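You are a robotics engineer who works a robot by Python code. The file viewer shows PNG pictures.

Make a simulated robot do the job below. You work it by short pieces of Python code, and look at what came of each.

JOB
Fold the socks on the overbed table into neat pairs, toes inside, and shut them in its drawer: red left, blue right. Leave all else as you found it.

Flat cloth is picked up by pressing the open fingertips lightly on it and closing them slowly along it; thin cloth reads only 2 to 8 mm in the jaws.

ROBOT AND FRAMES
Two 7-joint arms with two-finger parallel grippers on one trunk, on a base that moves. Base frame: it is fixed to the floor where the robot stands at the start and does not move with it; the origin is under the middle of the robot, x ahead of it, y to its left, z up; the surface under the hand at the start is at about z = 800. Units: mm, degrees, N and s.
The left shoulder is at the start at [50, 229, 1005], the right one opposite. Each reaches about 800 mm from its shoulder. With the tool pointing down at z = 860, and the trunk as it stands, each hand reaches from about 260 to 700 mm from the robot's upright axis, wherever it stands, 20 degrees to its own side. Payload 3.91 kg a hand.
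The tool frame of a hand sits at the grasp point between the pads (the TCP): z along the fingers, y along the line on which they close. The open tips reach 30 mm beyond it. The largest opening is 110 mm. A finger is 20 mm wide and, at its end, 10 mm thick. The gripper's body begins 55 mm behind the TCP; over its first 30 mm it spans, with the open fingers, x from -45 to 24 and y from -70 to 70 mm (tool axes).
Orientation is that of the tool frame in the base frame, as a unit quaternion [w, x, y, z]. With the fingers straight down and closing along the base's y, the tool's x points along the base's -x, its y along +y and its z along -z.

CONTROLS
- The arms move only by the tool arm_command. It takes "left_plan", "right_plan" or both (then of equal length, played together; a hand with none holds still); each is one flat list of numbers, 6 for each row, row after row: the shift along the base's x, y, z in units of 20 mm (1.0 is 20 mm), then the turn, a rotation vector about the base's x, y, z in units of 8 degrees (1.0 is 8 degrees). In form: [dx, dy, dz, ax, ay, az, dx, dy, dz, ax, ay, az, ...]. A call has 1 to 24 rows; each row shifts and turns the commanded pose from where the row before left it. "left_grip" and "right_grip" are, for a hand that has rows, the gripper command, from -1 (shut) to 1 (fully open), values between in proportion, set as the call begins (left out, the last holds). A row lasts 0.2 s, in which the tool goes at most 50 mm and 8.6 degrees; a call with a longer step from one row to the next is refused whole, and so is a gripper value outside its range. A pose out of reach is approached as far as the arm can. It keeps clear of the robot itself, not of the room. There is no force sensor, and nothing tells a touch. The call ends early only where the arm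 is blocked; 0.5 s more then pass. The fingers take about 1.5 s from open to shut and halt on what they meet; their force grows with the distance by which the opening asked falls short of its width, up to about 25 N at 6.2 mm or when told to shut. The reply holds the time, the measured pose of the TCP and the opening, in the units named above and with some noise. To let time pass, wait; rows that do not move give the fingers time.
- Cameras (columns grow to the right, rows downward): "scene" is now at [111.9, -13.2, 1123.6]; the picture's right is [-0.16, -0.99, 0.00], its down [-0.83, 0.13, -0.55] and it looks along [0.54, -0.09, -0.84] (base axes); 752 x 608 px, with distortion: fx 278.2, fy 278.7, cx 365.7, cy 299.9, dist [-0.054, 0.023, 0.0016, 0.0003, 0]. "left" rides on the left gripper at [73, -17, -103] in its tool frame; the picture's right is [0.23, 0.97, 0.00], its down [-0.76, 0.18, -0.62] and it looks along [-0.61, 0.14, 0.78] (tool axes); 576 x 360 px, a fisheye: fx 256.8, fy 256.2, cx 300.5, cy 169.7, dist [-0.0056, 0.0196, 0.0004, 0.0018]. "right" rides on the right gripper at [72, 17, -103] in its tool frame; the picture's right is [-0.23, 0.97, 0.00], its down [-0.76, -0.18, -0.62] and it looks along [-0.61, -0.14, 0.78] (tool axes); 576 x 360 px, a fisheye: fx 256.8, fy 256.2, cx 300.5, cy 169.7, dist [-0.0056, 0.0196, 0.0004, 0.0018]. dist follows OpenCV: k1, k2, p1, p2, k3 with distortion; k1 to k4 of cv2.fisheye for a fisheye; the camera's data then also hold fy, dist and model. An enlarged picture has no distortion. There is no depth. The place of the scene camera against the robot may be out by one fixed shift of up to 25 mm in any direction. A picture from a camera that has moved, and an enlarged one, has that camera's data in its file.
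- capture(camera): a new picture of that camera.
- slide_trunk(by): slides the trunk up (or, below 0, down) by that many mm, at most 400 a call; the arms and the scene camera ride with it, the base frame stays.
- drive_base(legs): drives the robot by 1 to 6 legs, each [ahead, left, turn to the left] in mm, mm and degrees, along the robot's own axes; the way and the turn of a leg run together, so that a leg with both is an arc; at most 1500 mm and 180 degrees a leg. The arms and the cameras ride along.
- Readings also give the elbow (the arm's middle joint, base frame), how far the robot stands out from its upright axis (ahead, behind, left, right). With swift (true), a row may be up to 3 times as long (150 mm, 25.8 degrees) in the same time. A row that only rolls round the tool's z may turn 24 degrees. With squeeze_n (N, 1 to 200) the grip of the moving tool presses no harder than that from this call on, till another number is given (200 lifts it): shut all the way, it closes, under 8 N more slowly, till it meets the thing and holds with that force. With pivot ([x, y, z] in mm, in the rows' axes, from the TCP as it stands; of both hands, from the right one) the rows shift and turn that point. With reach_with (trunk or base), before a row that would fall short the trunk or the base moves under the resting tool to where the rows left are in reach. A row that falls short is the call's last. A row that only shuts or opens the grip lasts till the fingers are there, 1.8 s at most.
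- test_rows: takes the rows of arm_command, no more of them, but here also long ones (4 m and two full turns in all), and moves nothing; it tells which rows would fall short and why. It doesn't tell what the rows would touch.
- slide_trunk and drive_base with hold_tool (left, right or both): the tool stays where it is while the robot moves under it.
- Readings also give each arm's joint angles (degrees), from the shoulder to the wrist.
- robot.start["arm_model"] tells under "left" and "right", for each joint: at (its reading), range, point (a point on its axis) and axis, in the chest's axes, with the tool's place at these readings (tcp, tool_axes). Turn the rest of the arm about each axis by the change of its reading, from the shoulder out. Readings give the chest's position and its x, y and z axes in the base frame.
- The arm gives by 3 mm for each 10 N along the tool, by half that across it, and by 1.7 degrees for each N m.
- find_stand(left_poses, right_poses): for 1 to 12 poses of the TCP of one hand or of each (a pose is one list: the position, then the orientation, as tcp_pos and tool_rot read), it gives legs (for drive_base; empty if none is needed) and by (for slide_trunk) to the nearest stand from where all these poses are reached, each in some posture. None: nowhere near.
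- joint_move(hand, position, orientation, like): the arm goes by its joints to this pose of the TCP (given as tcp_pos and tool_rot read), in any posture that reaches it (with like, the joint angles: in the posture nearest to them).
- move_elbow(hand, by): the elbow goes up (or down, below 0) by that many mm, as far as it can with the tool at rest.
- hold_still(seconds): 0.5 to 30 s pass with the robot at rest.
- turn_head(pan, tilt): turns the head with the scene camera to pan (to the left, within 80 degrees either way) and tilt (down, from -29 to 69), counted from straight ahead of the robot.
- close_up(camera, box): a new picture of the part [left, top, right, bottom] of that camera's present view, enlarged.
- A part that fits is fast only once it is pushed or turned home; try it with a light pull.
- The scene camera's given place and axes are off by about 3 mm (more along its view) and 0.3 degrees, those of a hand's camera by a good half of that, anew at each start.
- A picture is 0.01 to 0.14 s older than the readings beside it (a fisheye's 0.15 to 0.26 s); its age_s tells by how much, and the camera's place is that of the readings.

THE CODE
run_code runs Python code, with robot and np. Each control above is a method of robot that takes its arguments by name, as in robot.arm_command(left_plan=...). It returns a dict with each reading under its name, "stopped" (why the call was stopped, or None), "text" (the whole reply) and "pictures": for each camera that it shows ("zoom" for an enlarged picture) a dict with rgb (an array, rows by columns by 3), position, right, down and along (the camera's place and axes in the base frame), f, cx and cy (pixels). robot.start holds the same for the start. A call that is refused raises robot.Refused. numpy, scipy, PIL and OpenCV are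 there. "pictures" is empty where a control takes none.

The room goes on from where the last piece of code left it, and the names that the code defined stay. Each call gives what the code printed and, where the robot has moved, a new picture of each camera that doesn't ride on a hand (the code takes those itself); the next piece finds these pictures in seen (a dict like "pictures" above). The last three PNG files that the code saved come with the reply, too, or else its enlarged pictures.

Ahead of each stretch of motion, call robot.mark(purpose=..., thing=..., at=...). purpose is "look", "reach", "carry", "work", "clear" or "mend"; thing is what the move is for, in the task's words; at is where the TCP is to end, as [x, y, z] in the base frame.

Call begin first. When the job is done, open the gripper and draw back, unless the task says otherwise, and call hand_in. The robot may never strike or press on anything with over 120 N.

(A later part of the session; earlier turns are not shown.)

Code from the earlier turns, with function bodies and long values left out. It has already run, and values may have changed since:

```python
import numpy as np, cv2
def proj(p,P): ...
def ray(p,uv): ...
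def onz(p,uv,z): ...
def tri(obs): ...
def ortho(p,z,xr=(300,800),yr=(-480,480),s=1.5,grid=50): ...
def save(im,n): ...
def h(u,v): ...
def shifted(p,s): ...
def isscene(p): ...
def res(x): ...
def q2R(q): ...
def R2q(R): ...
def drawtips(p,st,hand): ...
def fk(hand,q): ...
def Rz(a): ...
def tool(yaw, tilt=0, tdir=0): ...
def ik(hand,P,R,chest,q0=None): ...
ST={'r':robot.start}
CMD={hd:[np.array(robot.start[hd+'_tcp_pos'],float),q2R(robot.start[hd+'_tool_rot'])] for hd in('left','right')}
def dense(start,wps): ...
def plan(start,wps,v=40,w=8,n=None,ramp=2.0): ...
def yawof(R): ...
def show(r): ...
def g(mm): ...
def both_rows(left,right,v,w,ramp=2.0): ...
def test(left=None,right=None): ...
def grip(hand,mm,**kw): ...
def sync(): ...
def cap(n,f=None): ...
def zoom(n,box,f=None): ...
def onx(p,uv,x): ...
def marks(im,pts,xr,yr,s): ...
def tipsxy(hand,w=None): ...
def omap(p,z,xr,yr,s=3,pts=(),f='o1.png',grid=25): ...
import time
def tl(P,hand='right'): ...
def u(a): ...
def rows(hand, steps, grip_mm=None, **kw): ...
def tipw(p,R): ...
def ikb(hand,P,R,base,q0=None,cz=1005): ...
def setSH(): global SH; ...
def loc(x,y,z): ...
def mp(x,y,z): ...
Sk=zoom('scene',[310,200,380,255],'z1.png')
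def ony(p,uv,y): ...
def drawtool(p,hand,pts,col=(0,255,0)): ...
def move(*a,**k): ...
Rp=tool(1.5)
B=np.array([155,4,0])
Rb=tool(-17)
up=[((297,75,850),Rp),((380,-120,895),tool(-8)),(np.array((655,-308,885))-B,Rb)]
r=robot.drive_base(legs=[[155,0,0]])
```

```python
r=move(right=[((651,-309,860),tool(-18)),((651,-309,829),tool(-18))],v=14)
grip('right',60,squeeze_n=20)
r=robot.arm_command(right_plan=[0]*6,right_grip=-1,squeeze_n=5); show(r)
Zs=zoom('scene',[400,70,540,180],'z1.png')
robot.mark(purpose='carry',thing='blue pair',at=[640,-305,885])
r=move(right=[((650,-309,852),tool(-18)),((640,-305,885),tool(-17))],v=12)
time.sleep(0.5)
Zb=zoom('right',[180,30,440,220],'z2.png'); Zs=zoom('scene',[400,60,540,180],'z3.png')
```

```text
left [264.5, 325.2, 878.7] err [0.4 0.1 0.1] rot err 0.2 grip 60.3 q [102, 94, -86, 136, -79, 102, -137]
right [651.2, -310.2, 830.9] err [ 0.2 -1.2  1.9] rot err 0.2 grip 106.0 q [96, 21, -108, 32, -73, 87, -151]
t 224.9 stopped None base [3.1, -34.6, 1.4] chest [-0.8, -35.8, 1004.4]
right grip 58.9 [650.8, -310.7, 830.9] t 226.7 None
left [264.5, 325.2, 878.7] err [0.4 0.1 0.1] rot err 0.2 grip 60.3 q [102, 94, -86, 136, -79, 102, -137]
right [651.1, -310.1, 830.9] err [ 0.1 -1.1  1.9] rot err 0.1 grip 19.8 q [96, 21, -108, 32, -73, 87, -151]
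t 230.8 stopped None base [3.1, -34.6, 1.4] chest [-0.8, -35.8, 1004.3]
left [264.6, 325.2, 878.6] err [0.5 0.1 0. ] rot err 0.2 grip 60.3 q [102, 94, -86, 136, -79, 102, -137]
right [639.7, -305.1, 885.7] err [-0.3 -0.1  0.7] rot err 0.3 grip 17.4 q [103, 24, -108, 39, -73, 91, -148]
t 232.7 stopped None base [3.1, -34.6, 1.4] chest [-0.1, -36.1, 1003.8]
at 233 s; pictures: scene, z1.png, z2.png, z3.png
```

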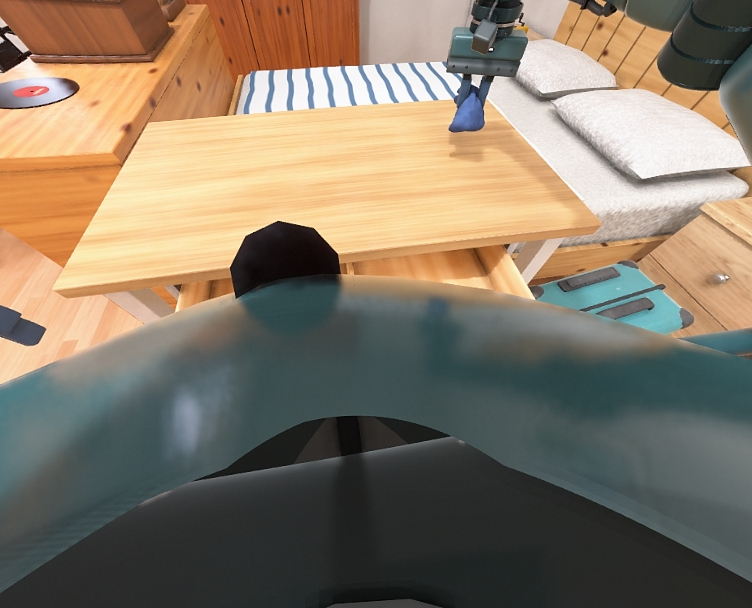

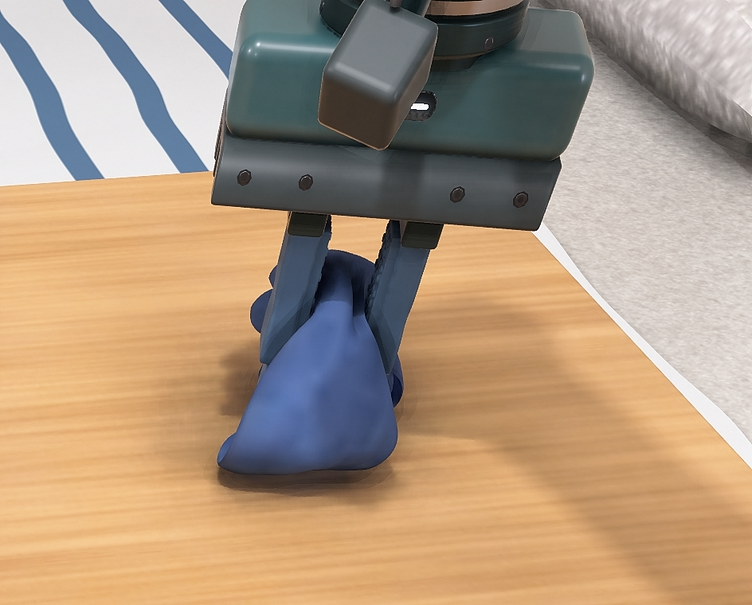

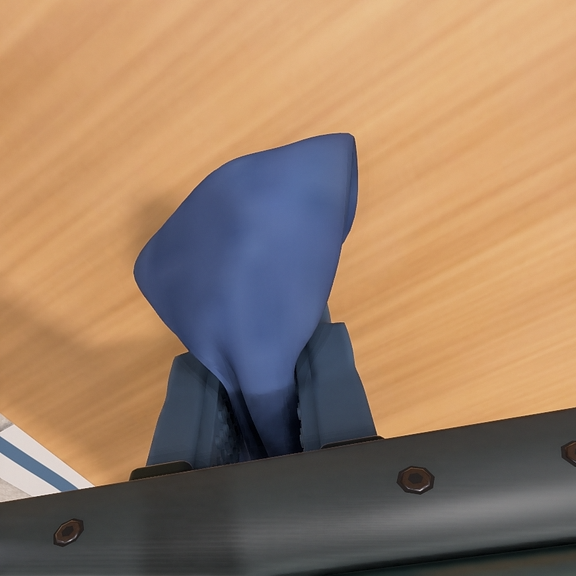

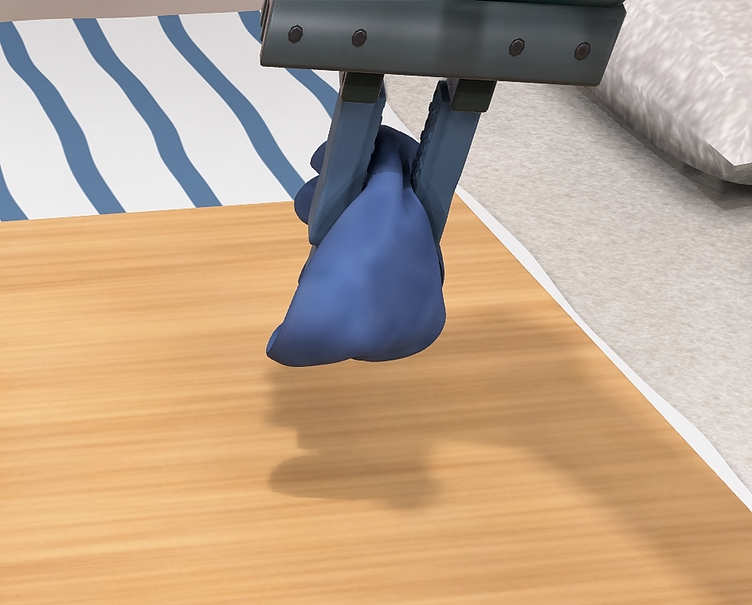

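```python
Zl=zoom('left',[70,20,190,140],'z1.png')
robot.mark(purpose='carry',thing='blue pair',at=[299,-197,703])
r=robot.drive_base(legs=[[-170,0,0]]); ST['r']=r; sync(); setSH()
wr=[((345,-222,880),tool(-2)),((299,-197,835),Rp)]
test(right=wr+[((299,-197,702),Rp)])
r=move(right=wr,v=30)
R5=cap('right','r.png')
omap(R5,798,(150,450),(-380,0),2.5,f='o1.png');
```

```text
every row is in reach
left [94.0, 320.4, 879.6] err [0.2 0.1 0. ] rot err 0.1 grip 60.3 q [102, 94, -86, 136, -79, 102, -137]
right [300.5, -197.6, 834.2] err [ 1.5 -0.6 -0.8] rot err 0.5 grip 17.2 q [106, 40, -108, 101, -79, 80, -121]
t 241.7 stopped None base [-170.0, -39.4, 2.0] chest [-170.5, -40.3, 1004.1]
at 242 s; pictures: scene, z1.png, r.png, o1.png
```

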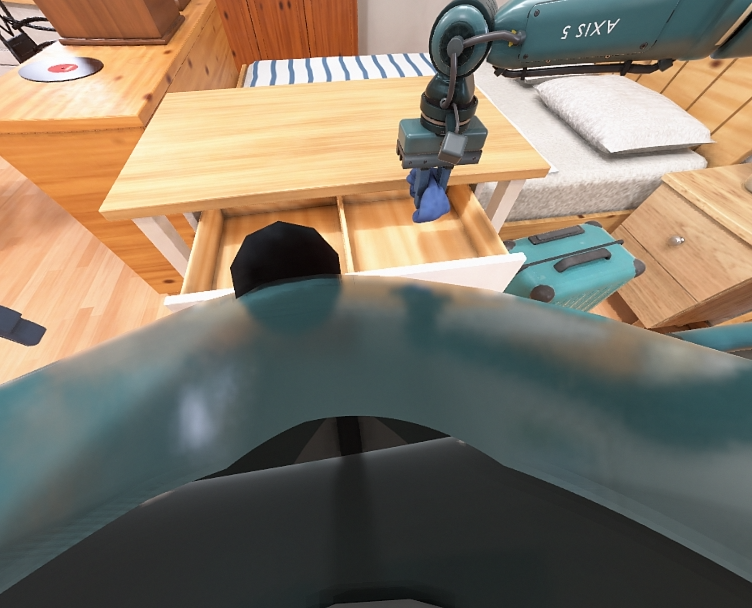

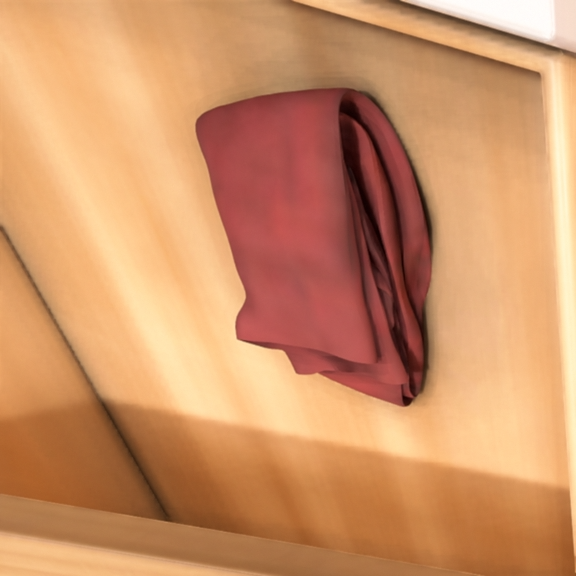

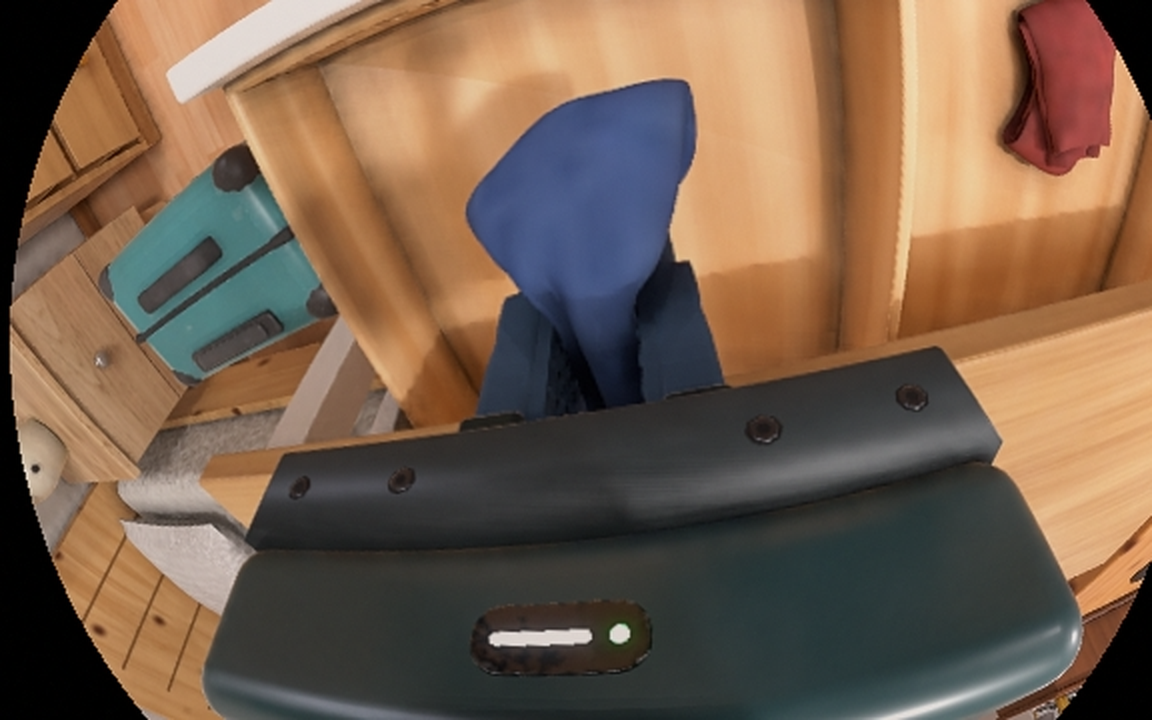

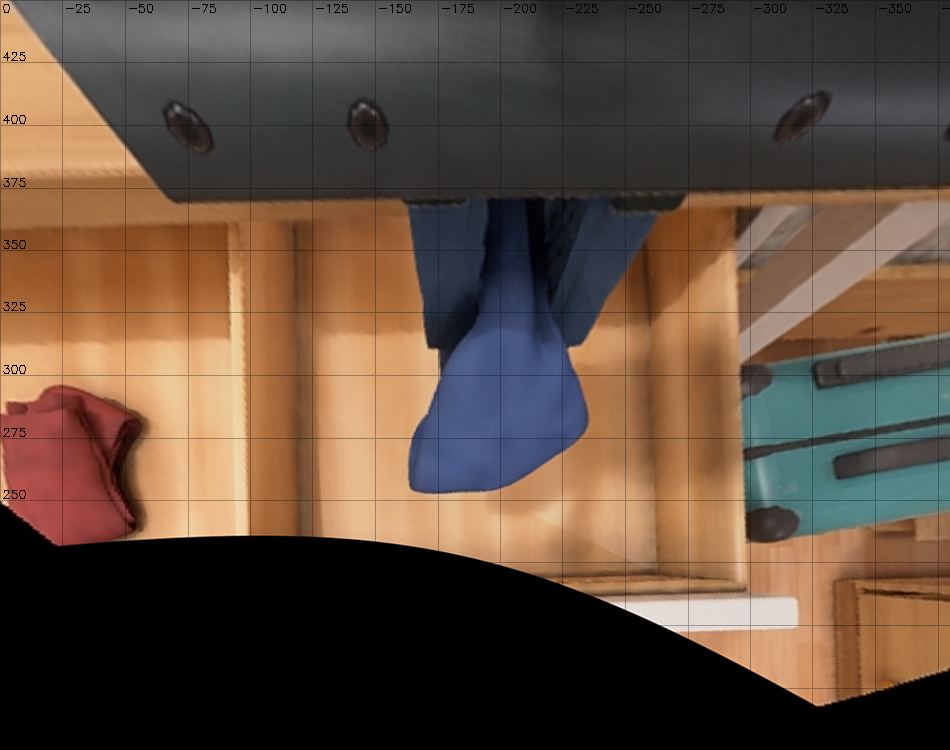

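```python
r=move(right=[((297,-197,740),Rp),((297,-197,702),Rp)],v=20)
robot.mark(purpose='clear',thing='blue pair',at=[297,-197,760])
grip('right',100,squeeze_n=20)
r=move(right=[((297,-197,756),Rp)],v=20)
Zb=zoom('right',[180,20,440,220],'z2.png'); omap(cap('right'),685,(200,400),(-300,-100),4); Zs=zoom('scene',[350,180,510,290],'z3.png')
```

```text
left [93.7, 320.4, 879.8] err [-0.1  0.1  0.2] rot err 0.1 grip 60.3 q [102, 94, -86, 136, -79, 102, -137]
right [297.9, -196.1, 703.3] err [0.9 0.9 1.3] rot err 0.4 grip 17.2 q [93, 36, -115, 98, -91, 67, -119]
t 244.5 stopped None base [-170.0, -39.4, 2.0] chest [-170.9, -40.2, 1003.8]
right grip 99.9 [297.8, -195.9, 703.0] t 246.0 None
left [93.9, 320.3, 879.7] err [0.1 0.  0.1] rot err 0.1 grip 60.3 q [102, 94, -86, 136, -79, 102, -137]
right [297.1, -195.1, 755.2] err [ 0.1  1.9 -0.8] rot err 0.3 grip 99.6 q [100, 38, -113, 100, -86, 72, -120]
t 247.6 stopped None base [-170.0, -39.4, 2.0] chest [-169.9, -39.4, 1003.2]
at 248 s; pictures: scene, z2.png, o1.png, z3.png
```

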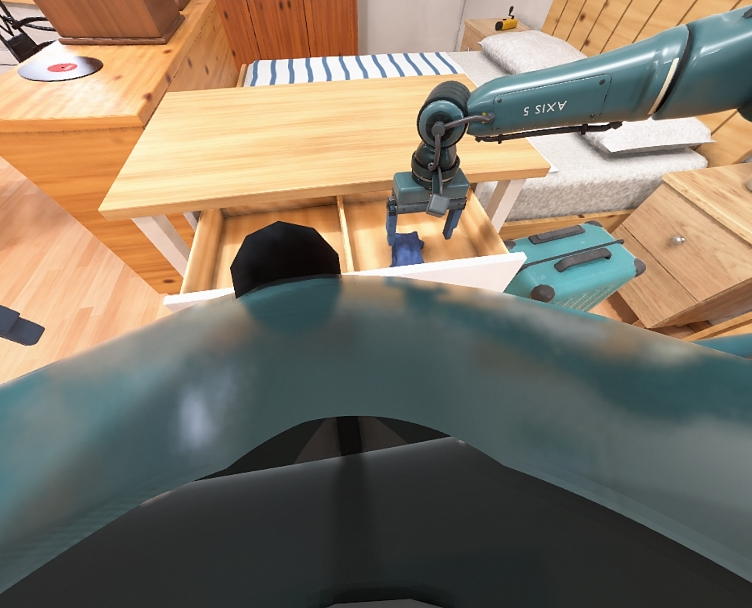

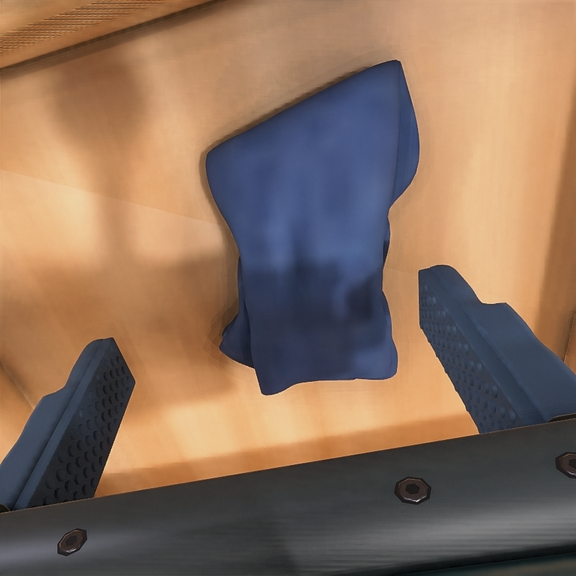

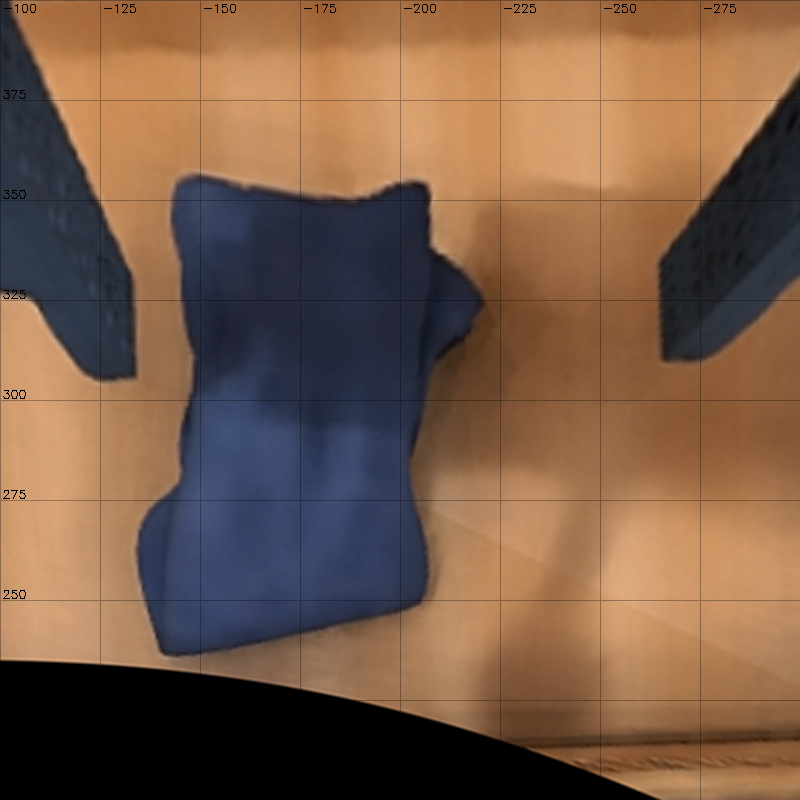

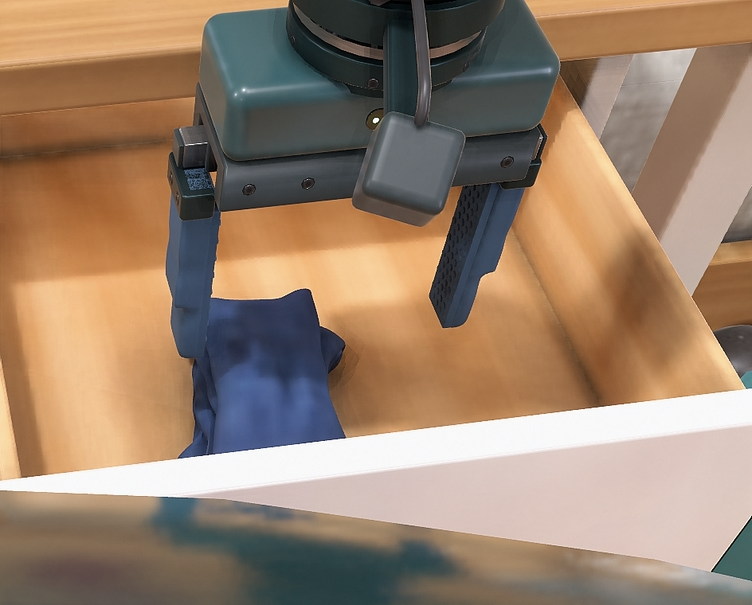

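```python
Rq=tool(1.5,30,1.5)
w1=[((295,-190,800),Rp),((275,-165,835),tool(1.5,3,1.5))]
w2=[((205,-145,838),tool(1.5,14,1.5)),((143,-128,805),tool(1.5,25,1.5)),((141,-126,745),Rq)]
test(right=w1+w2+[((362,-120,745),Rq)])
robot.mark(purpose='reach',thing='drawer front',at=[141,-126,745])
r=move(right=w1,v=26)
R5=cap('right','r.png'); Zb=zoom('right',[200,0,400,150],'z2.png'); Zr=zoom('right',[440,0,560,110],'z3.png')
```

```text
every row is in reach
left [93.9, 320.3, 879.6] err [0.1 0.  0. ] rot err 0.0 grip 60.3 q [102, 94, -86, 136, -79, 102, -137]
right [275.0, -165.0, 833.8] err [ 0.   0.  -1.2] rot err 0.1 grip 99.6 q [107, 38, -108, 108, -82, 78, -112]
t 249.0 stopped None base [-170.0, -39.4, 2.0] chest [-169.9, -39.4, 1003.2]
at 249 s; pictures: scene, r.png, z2.png, z3.png
```

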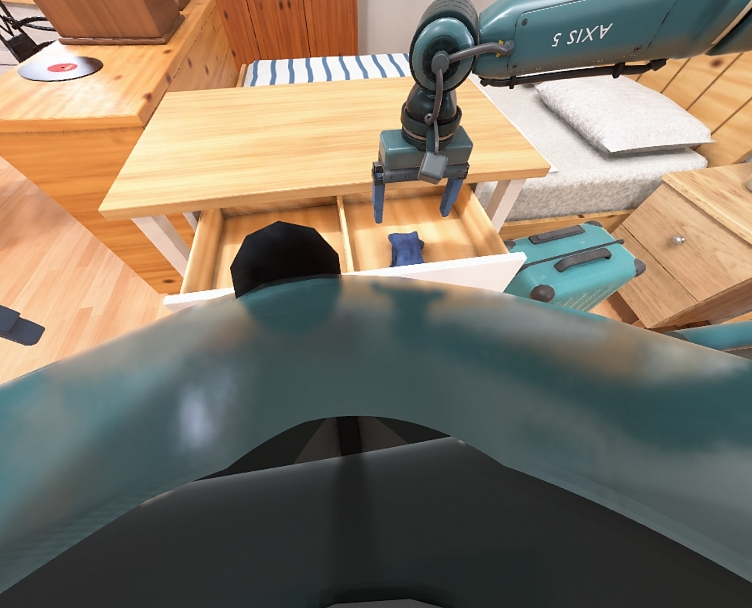

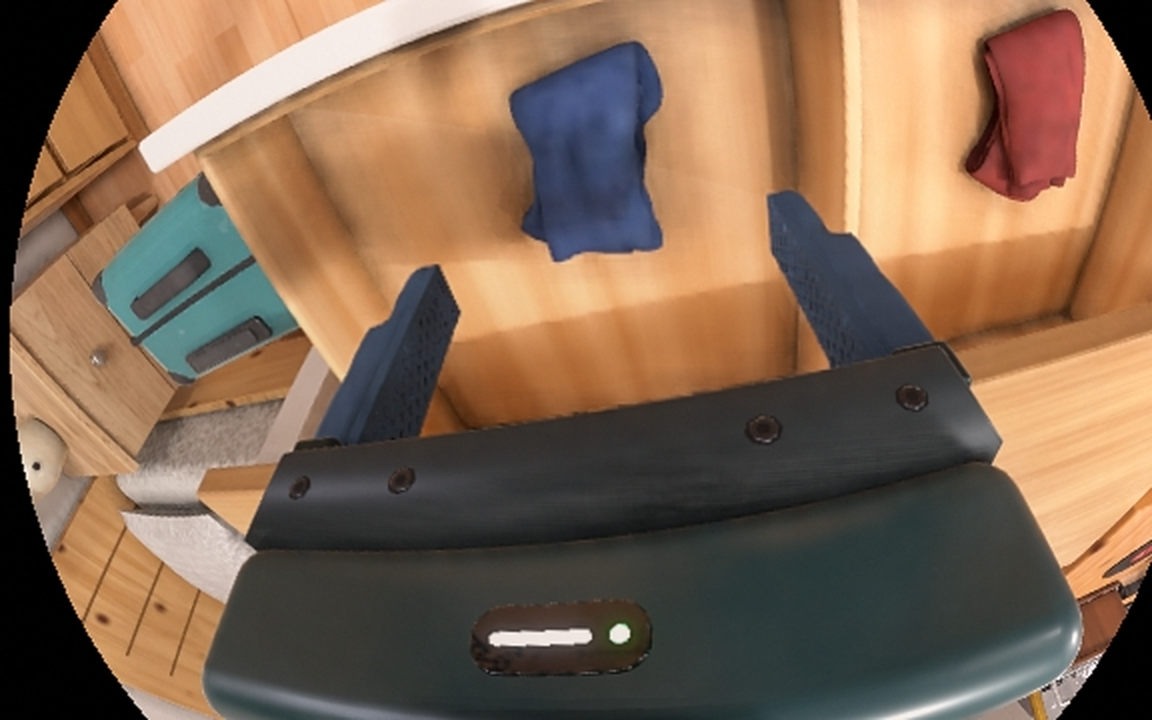

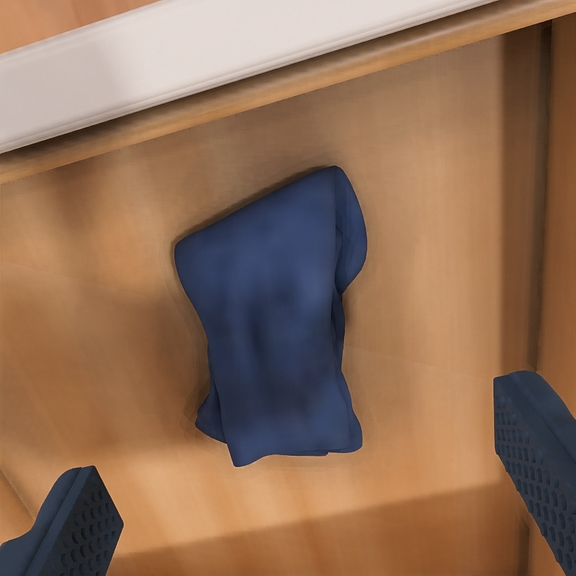

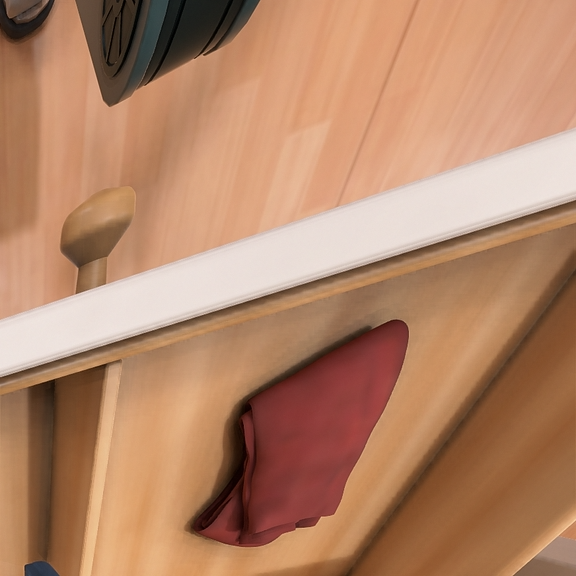

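```python
Sb=zoom('scene',[375,215,440,275],'z1.png')
print('blue right cuff corner rays', [onz(Zb,(238,466),z).round() for z in(680,695,710)])
for z in(680,690,700,710,720): print(z,proj(Sb,onz(Zb,(238,466),z)).round(),proj(Sb,onz(Zb,(326,455),z)).round())
print('red cuff corner',tri([(Zl,(237,340)),(Zr,(250,534))]))
```

```text
blue right cuff corner rays [array([ 352., -206.,  680.]), array([ 343., -203.,  695.]), array([ 334., -199.,  710.])]
680 [442. 215.] [237. 225.]
690 [445. 202.] [245. 211.]
700 [448. 188.] [253. 197.]
710 [452. 173.] [261. 182.]
720 [455. 158.] [269. 167.]
red cuff corner (array([323.59756472,  67.72755295, 714.53269271]), [np.float64(1.3), np.float64(1.3)])
at 249 s; pictures: z1.png
```

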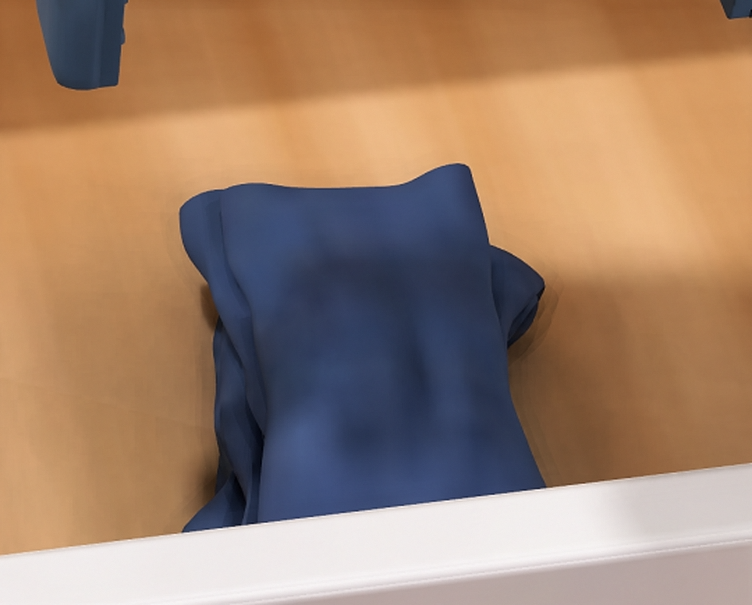

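```python
r=move(right=w2,v=28,rg=0)
R5=cap('right','r.png')
def pp(x): return np.array([x,-126+(x-141)*np.tan(np.radians(1.5)),745])
robot.mark(purpose='work',thing='drawer (push shut)',at=list(pp(360)))
r=move(right=[(pp(350),Rq)],v=16,ramp=3)
Sb=zoom('scene',[170,160,520,280],'z1.png'); R6=cap('right','r2.png')
```

```text
left [93.9, 320.3, 879.6] err [0.1 0.  0. ] rot err 0.0 grip 60.3 q [102, 94, -86, 136, -79, 102, -137]
right [142.4, -124.2, 744.1] err [ 1.4  1.8 -0.9] rot err 0.3 grip 15.8 q [99, 22, -124, 143, -135, 83, -50]
t 251.3 stopped None base [-170.0, -39.4, 2.0] chest [-170.1, -41.3, 1005.0]
left [93.9, 320.4, 879.7] err [0.1 0.1 0.1] rot err 0.0 grip 60.3 q [102, 94, -86, 136, -79, 102, -137]
right [350.1, -119.7, 744.5] err [ 0.1  0.8 -0.5] rot err 0.2 grip 0.0 q [102, 25, -123, 104, -120, 58, -86]
t 255.3 stopped None base [-170.0, -39.4, 2.0] chest [-170.2, -41.3, 1004.9]
at 255 s; pictures: scene, r.png, z1.png, r2.png
```

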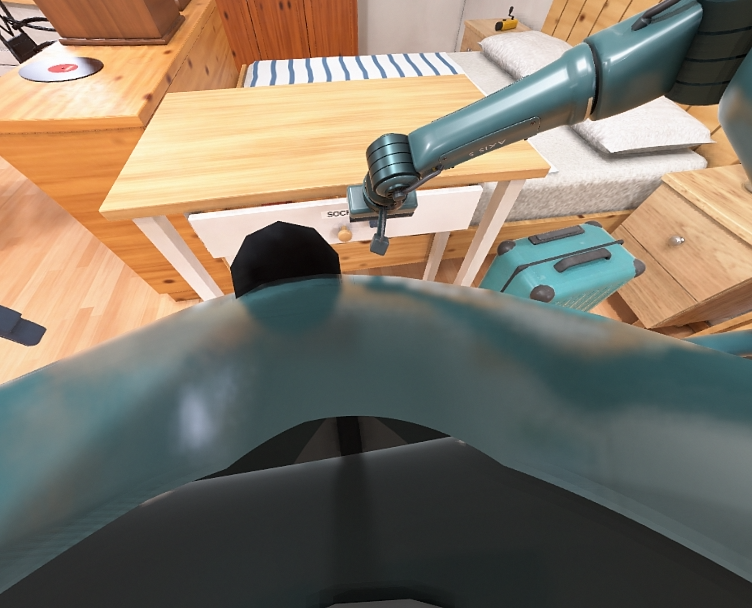

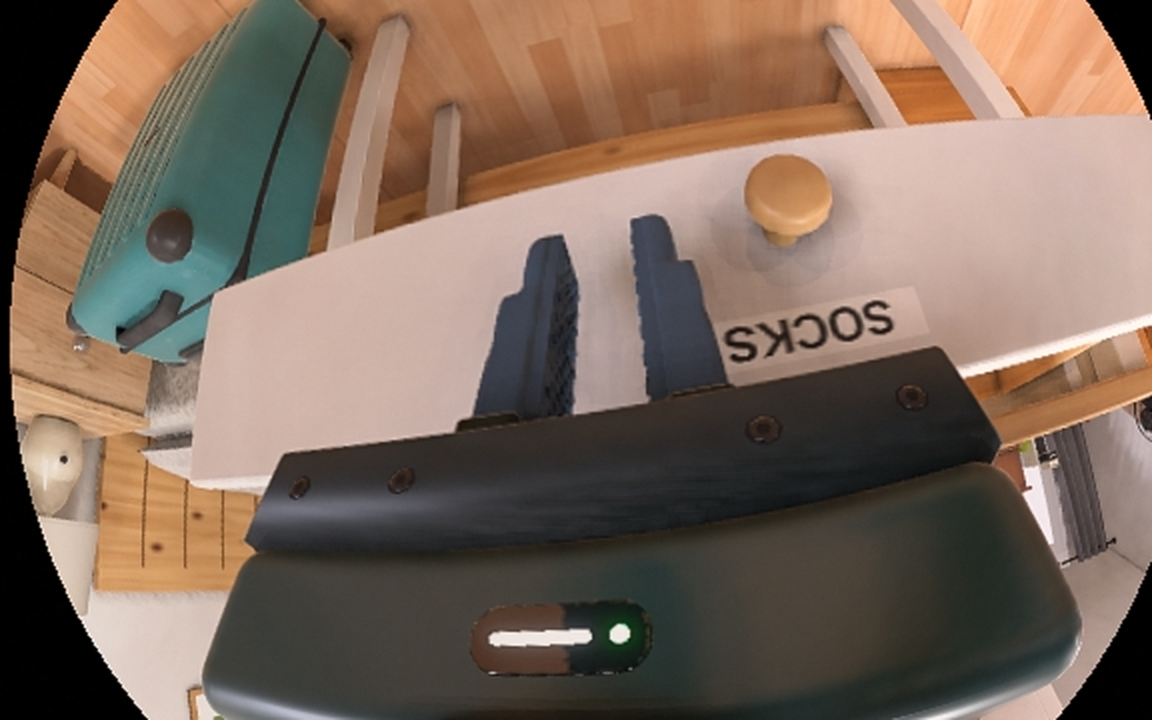

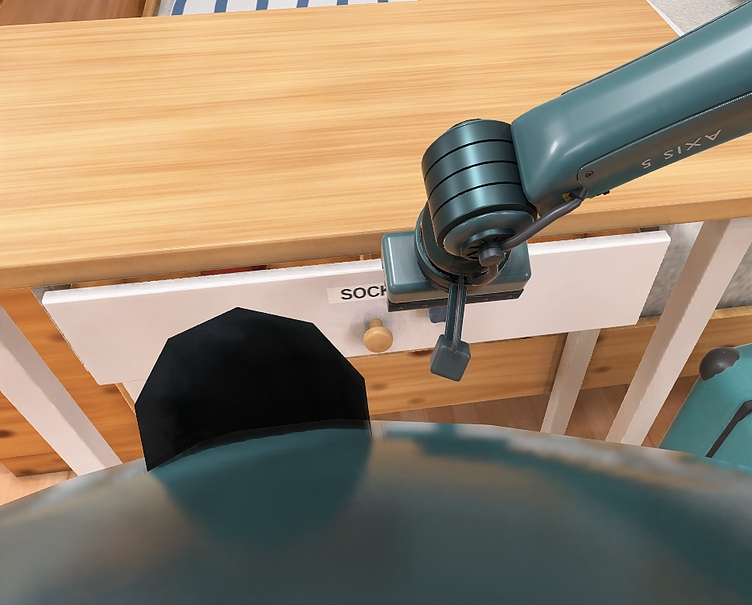

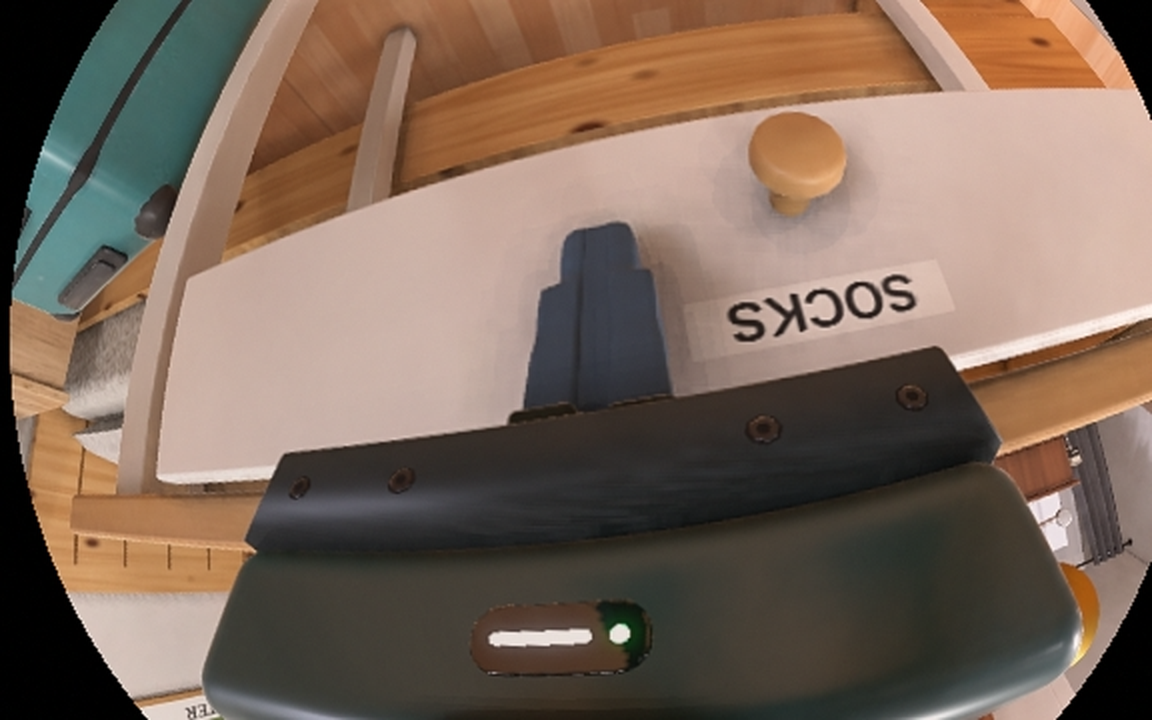

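```python
Sk2=zoom('scene',[310,200,380,255],'z1.png')
print('shut',onz(Sk,(365,380),711),'now',onz(Sb,(378,340),711))
print(proj(Sk2,onz(Sk,(365,380),711)))
```

```text
shut [359.12169661 -55.1595489  711.        ] now [341.54730389 -55.72827692 711.        ]
[365.71022975 330.47181381]
at 255 s; pictures: z1.png
```

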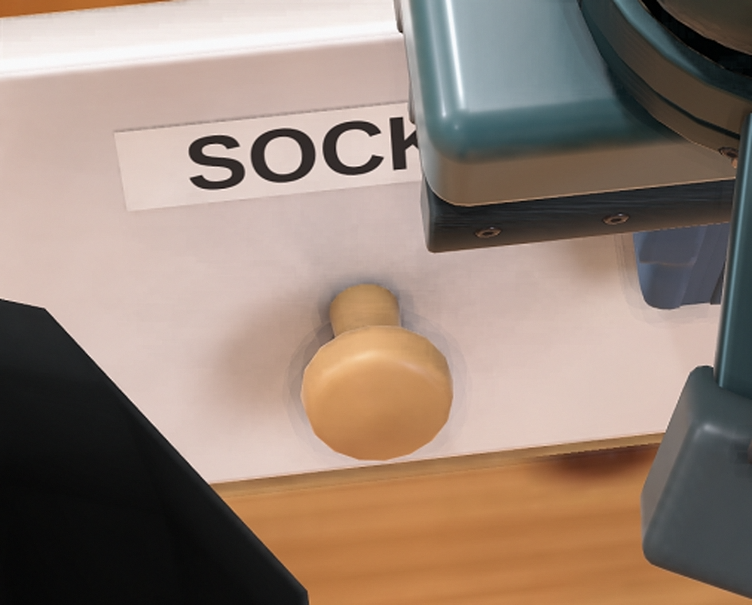

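```python
robot.mark(purpose='work',thing='drawer (push shut)',at=list(pp(370)))
r=move(right=[(pp(370),Rq)],v=5)
Sk2=zoom('scene',[310,200,380,255],'z1.png'); Sb=zoom('scene',[170,160,520,280],'z2.png')
print(proj(Sk2,onz(Sk,(365,380),711)))
```

```text
left [93.4, 320.2, 879.9] err [-0.4 -0.1  0.3] rot err 0.1 grip 60.3 q [102, 94, -86, 136, -79, 102, -137]
right [366.7, -119.1, 745.1] err [-3.3  0.9  0.1] rot err 0.4 grip 0.0 q [101, 24, -122, 100, -118, 56, -90]
t 256.7 stopped None base [-170.1, -39.4, 2.0] chest [-170.0, -40.9, 1003.5]
[364.9340998  330.70475077]
at 257 s; pictures: scene, z1.png, z2.png
```

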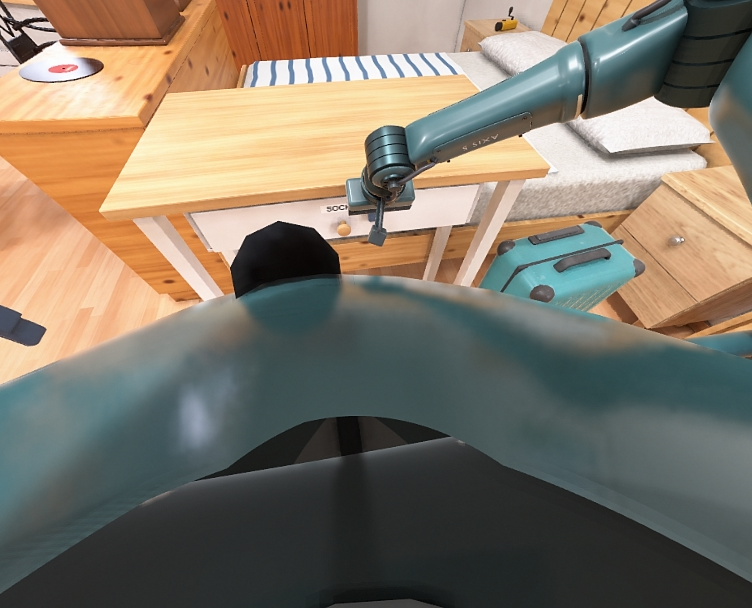

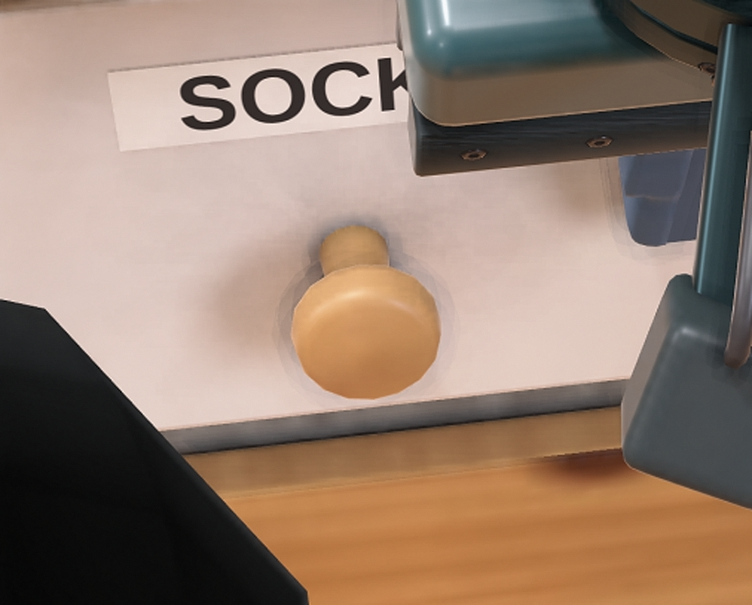

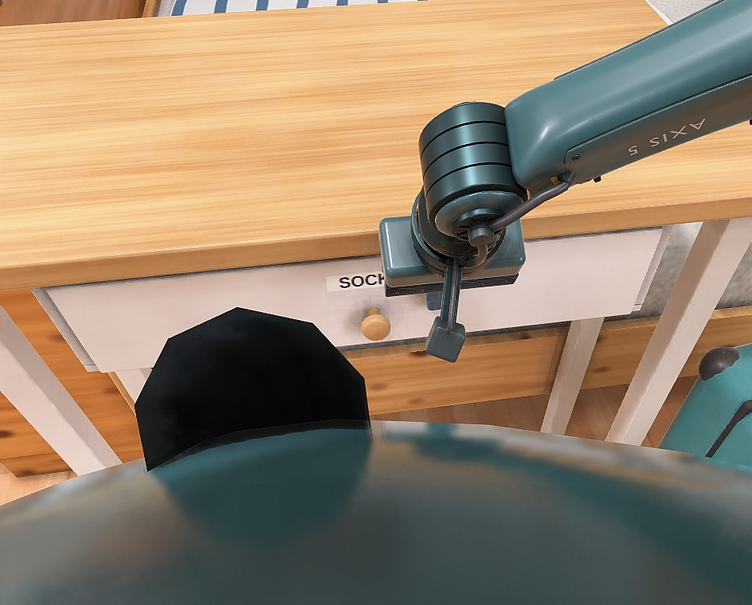

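```python
robot.mark(purpose='clear',thing='drawer',at=[235,-260,860])
r=move(right=[((320,-135,765),Rq)],v=24,quiet=True)
wr=[((235,-260,860),tool(1.5,8,1.5))]
test(right=wr)
r=move(right=wr,v=34,rg=110,squeeze_n=200)
Sk2=zoom('scene',[310,200,380,255],'z1.png'); Sb=zoom('scene',[80,60,660,320],'z2.png')
print(proj(Sk2,onz(Sk,(365,380),711)))
```

```text
every row is in reach
left [93.9, 320.3, 879.7] err [0.1 0.  0.1] rot err 0.1 grip 60.3 q [102, 94, -86, 136, -79, 101, -137]
right [235.0, -258.0, 860.1] err [0.  2.  0.1] rot err 0.3 grip 110.1 q [124, 56, -121, 124, -83, 75, -118]
t 259.7 stopped None base [-170.0, -39.4, 2.0] chest [-169.2, -41.2, 1006.6]
[366.2730883  338.00777075]
at 260 s; pictures: scene, z1.png, z2.png
```

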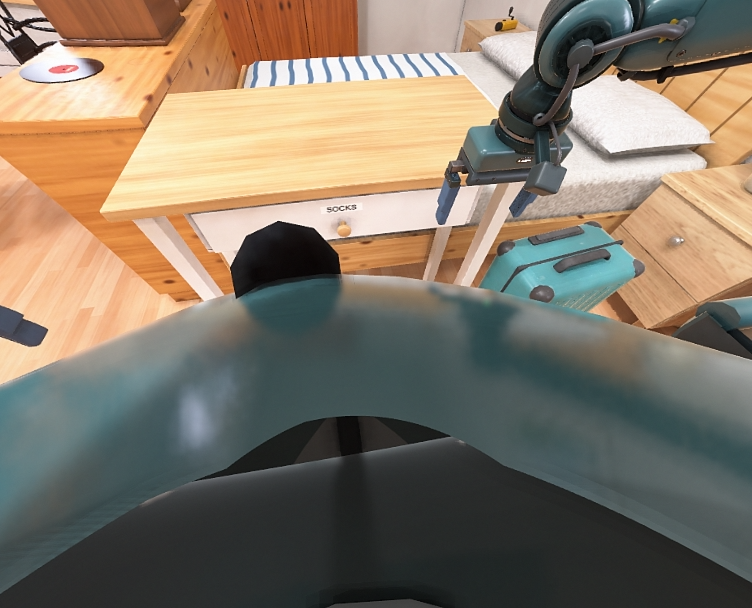

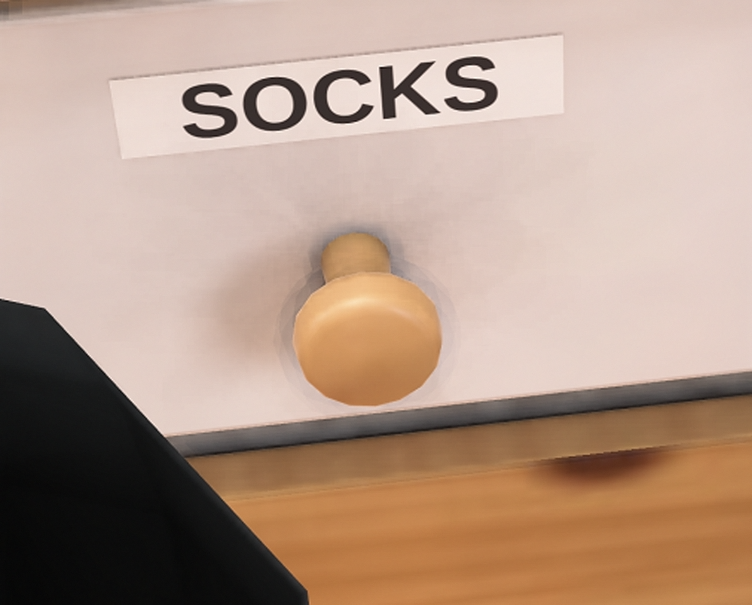

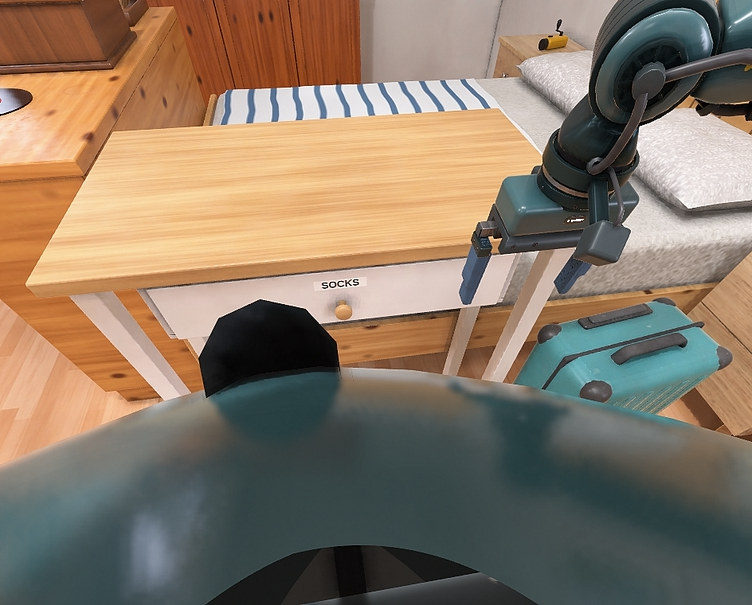

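```python
robot.mark(purpose='clear',thing='drawer',at=list(CMD['left'][0]))
r=grip('left',110); show(r)
```

```text
left grip 109.9 [93.9, 320.3, 879.7] t 260.6 None
left [93.9, 320.3, 879.7] err [0.1 0.  0.1] rot err 0.0 grip 109.9 q [102, 94, -86, 136, -79, 101, -137]
right [235.1, -257.9, 860.1] err [0.1 2.1 0.1] rot err 0.4 grip 110.1 q [124, 56, -121, 124, -83, 75, -118]
t 260.6 stopped None base [-170.0, -39.4, 2.0] chest [-169.2, -41.1, 1006.6]
at 261 s; pictures: scene
```

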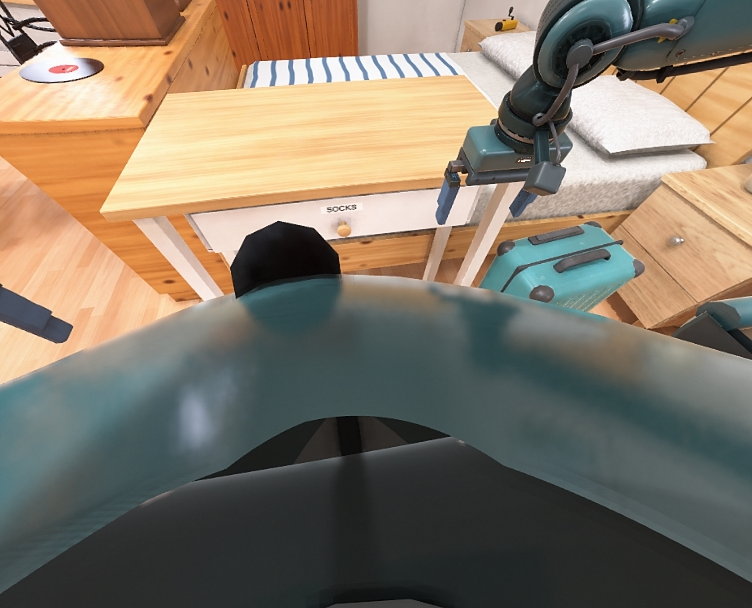

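Request:
hand_in()

```text
Handed in.
```

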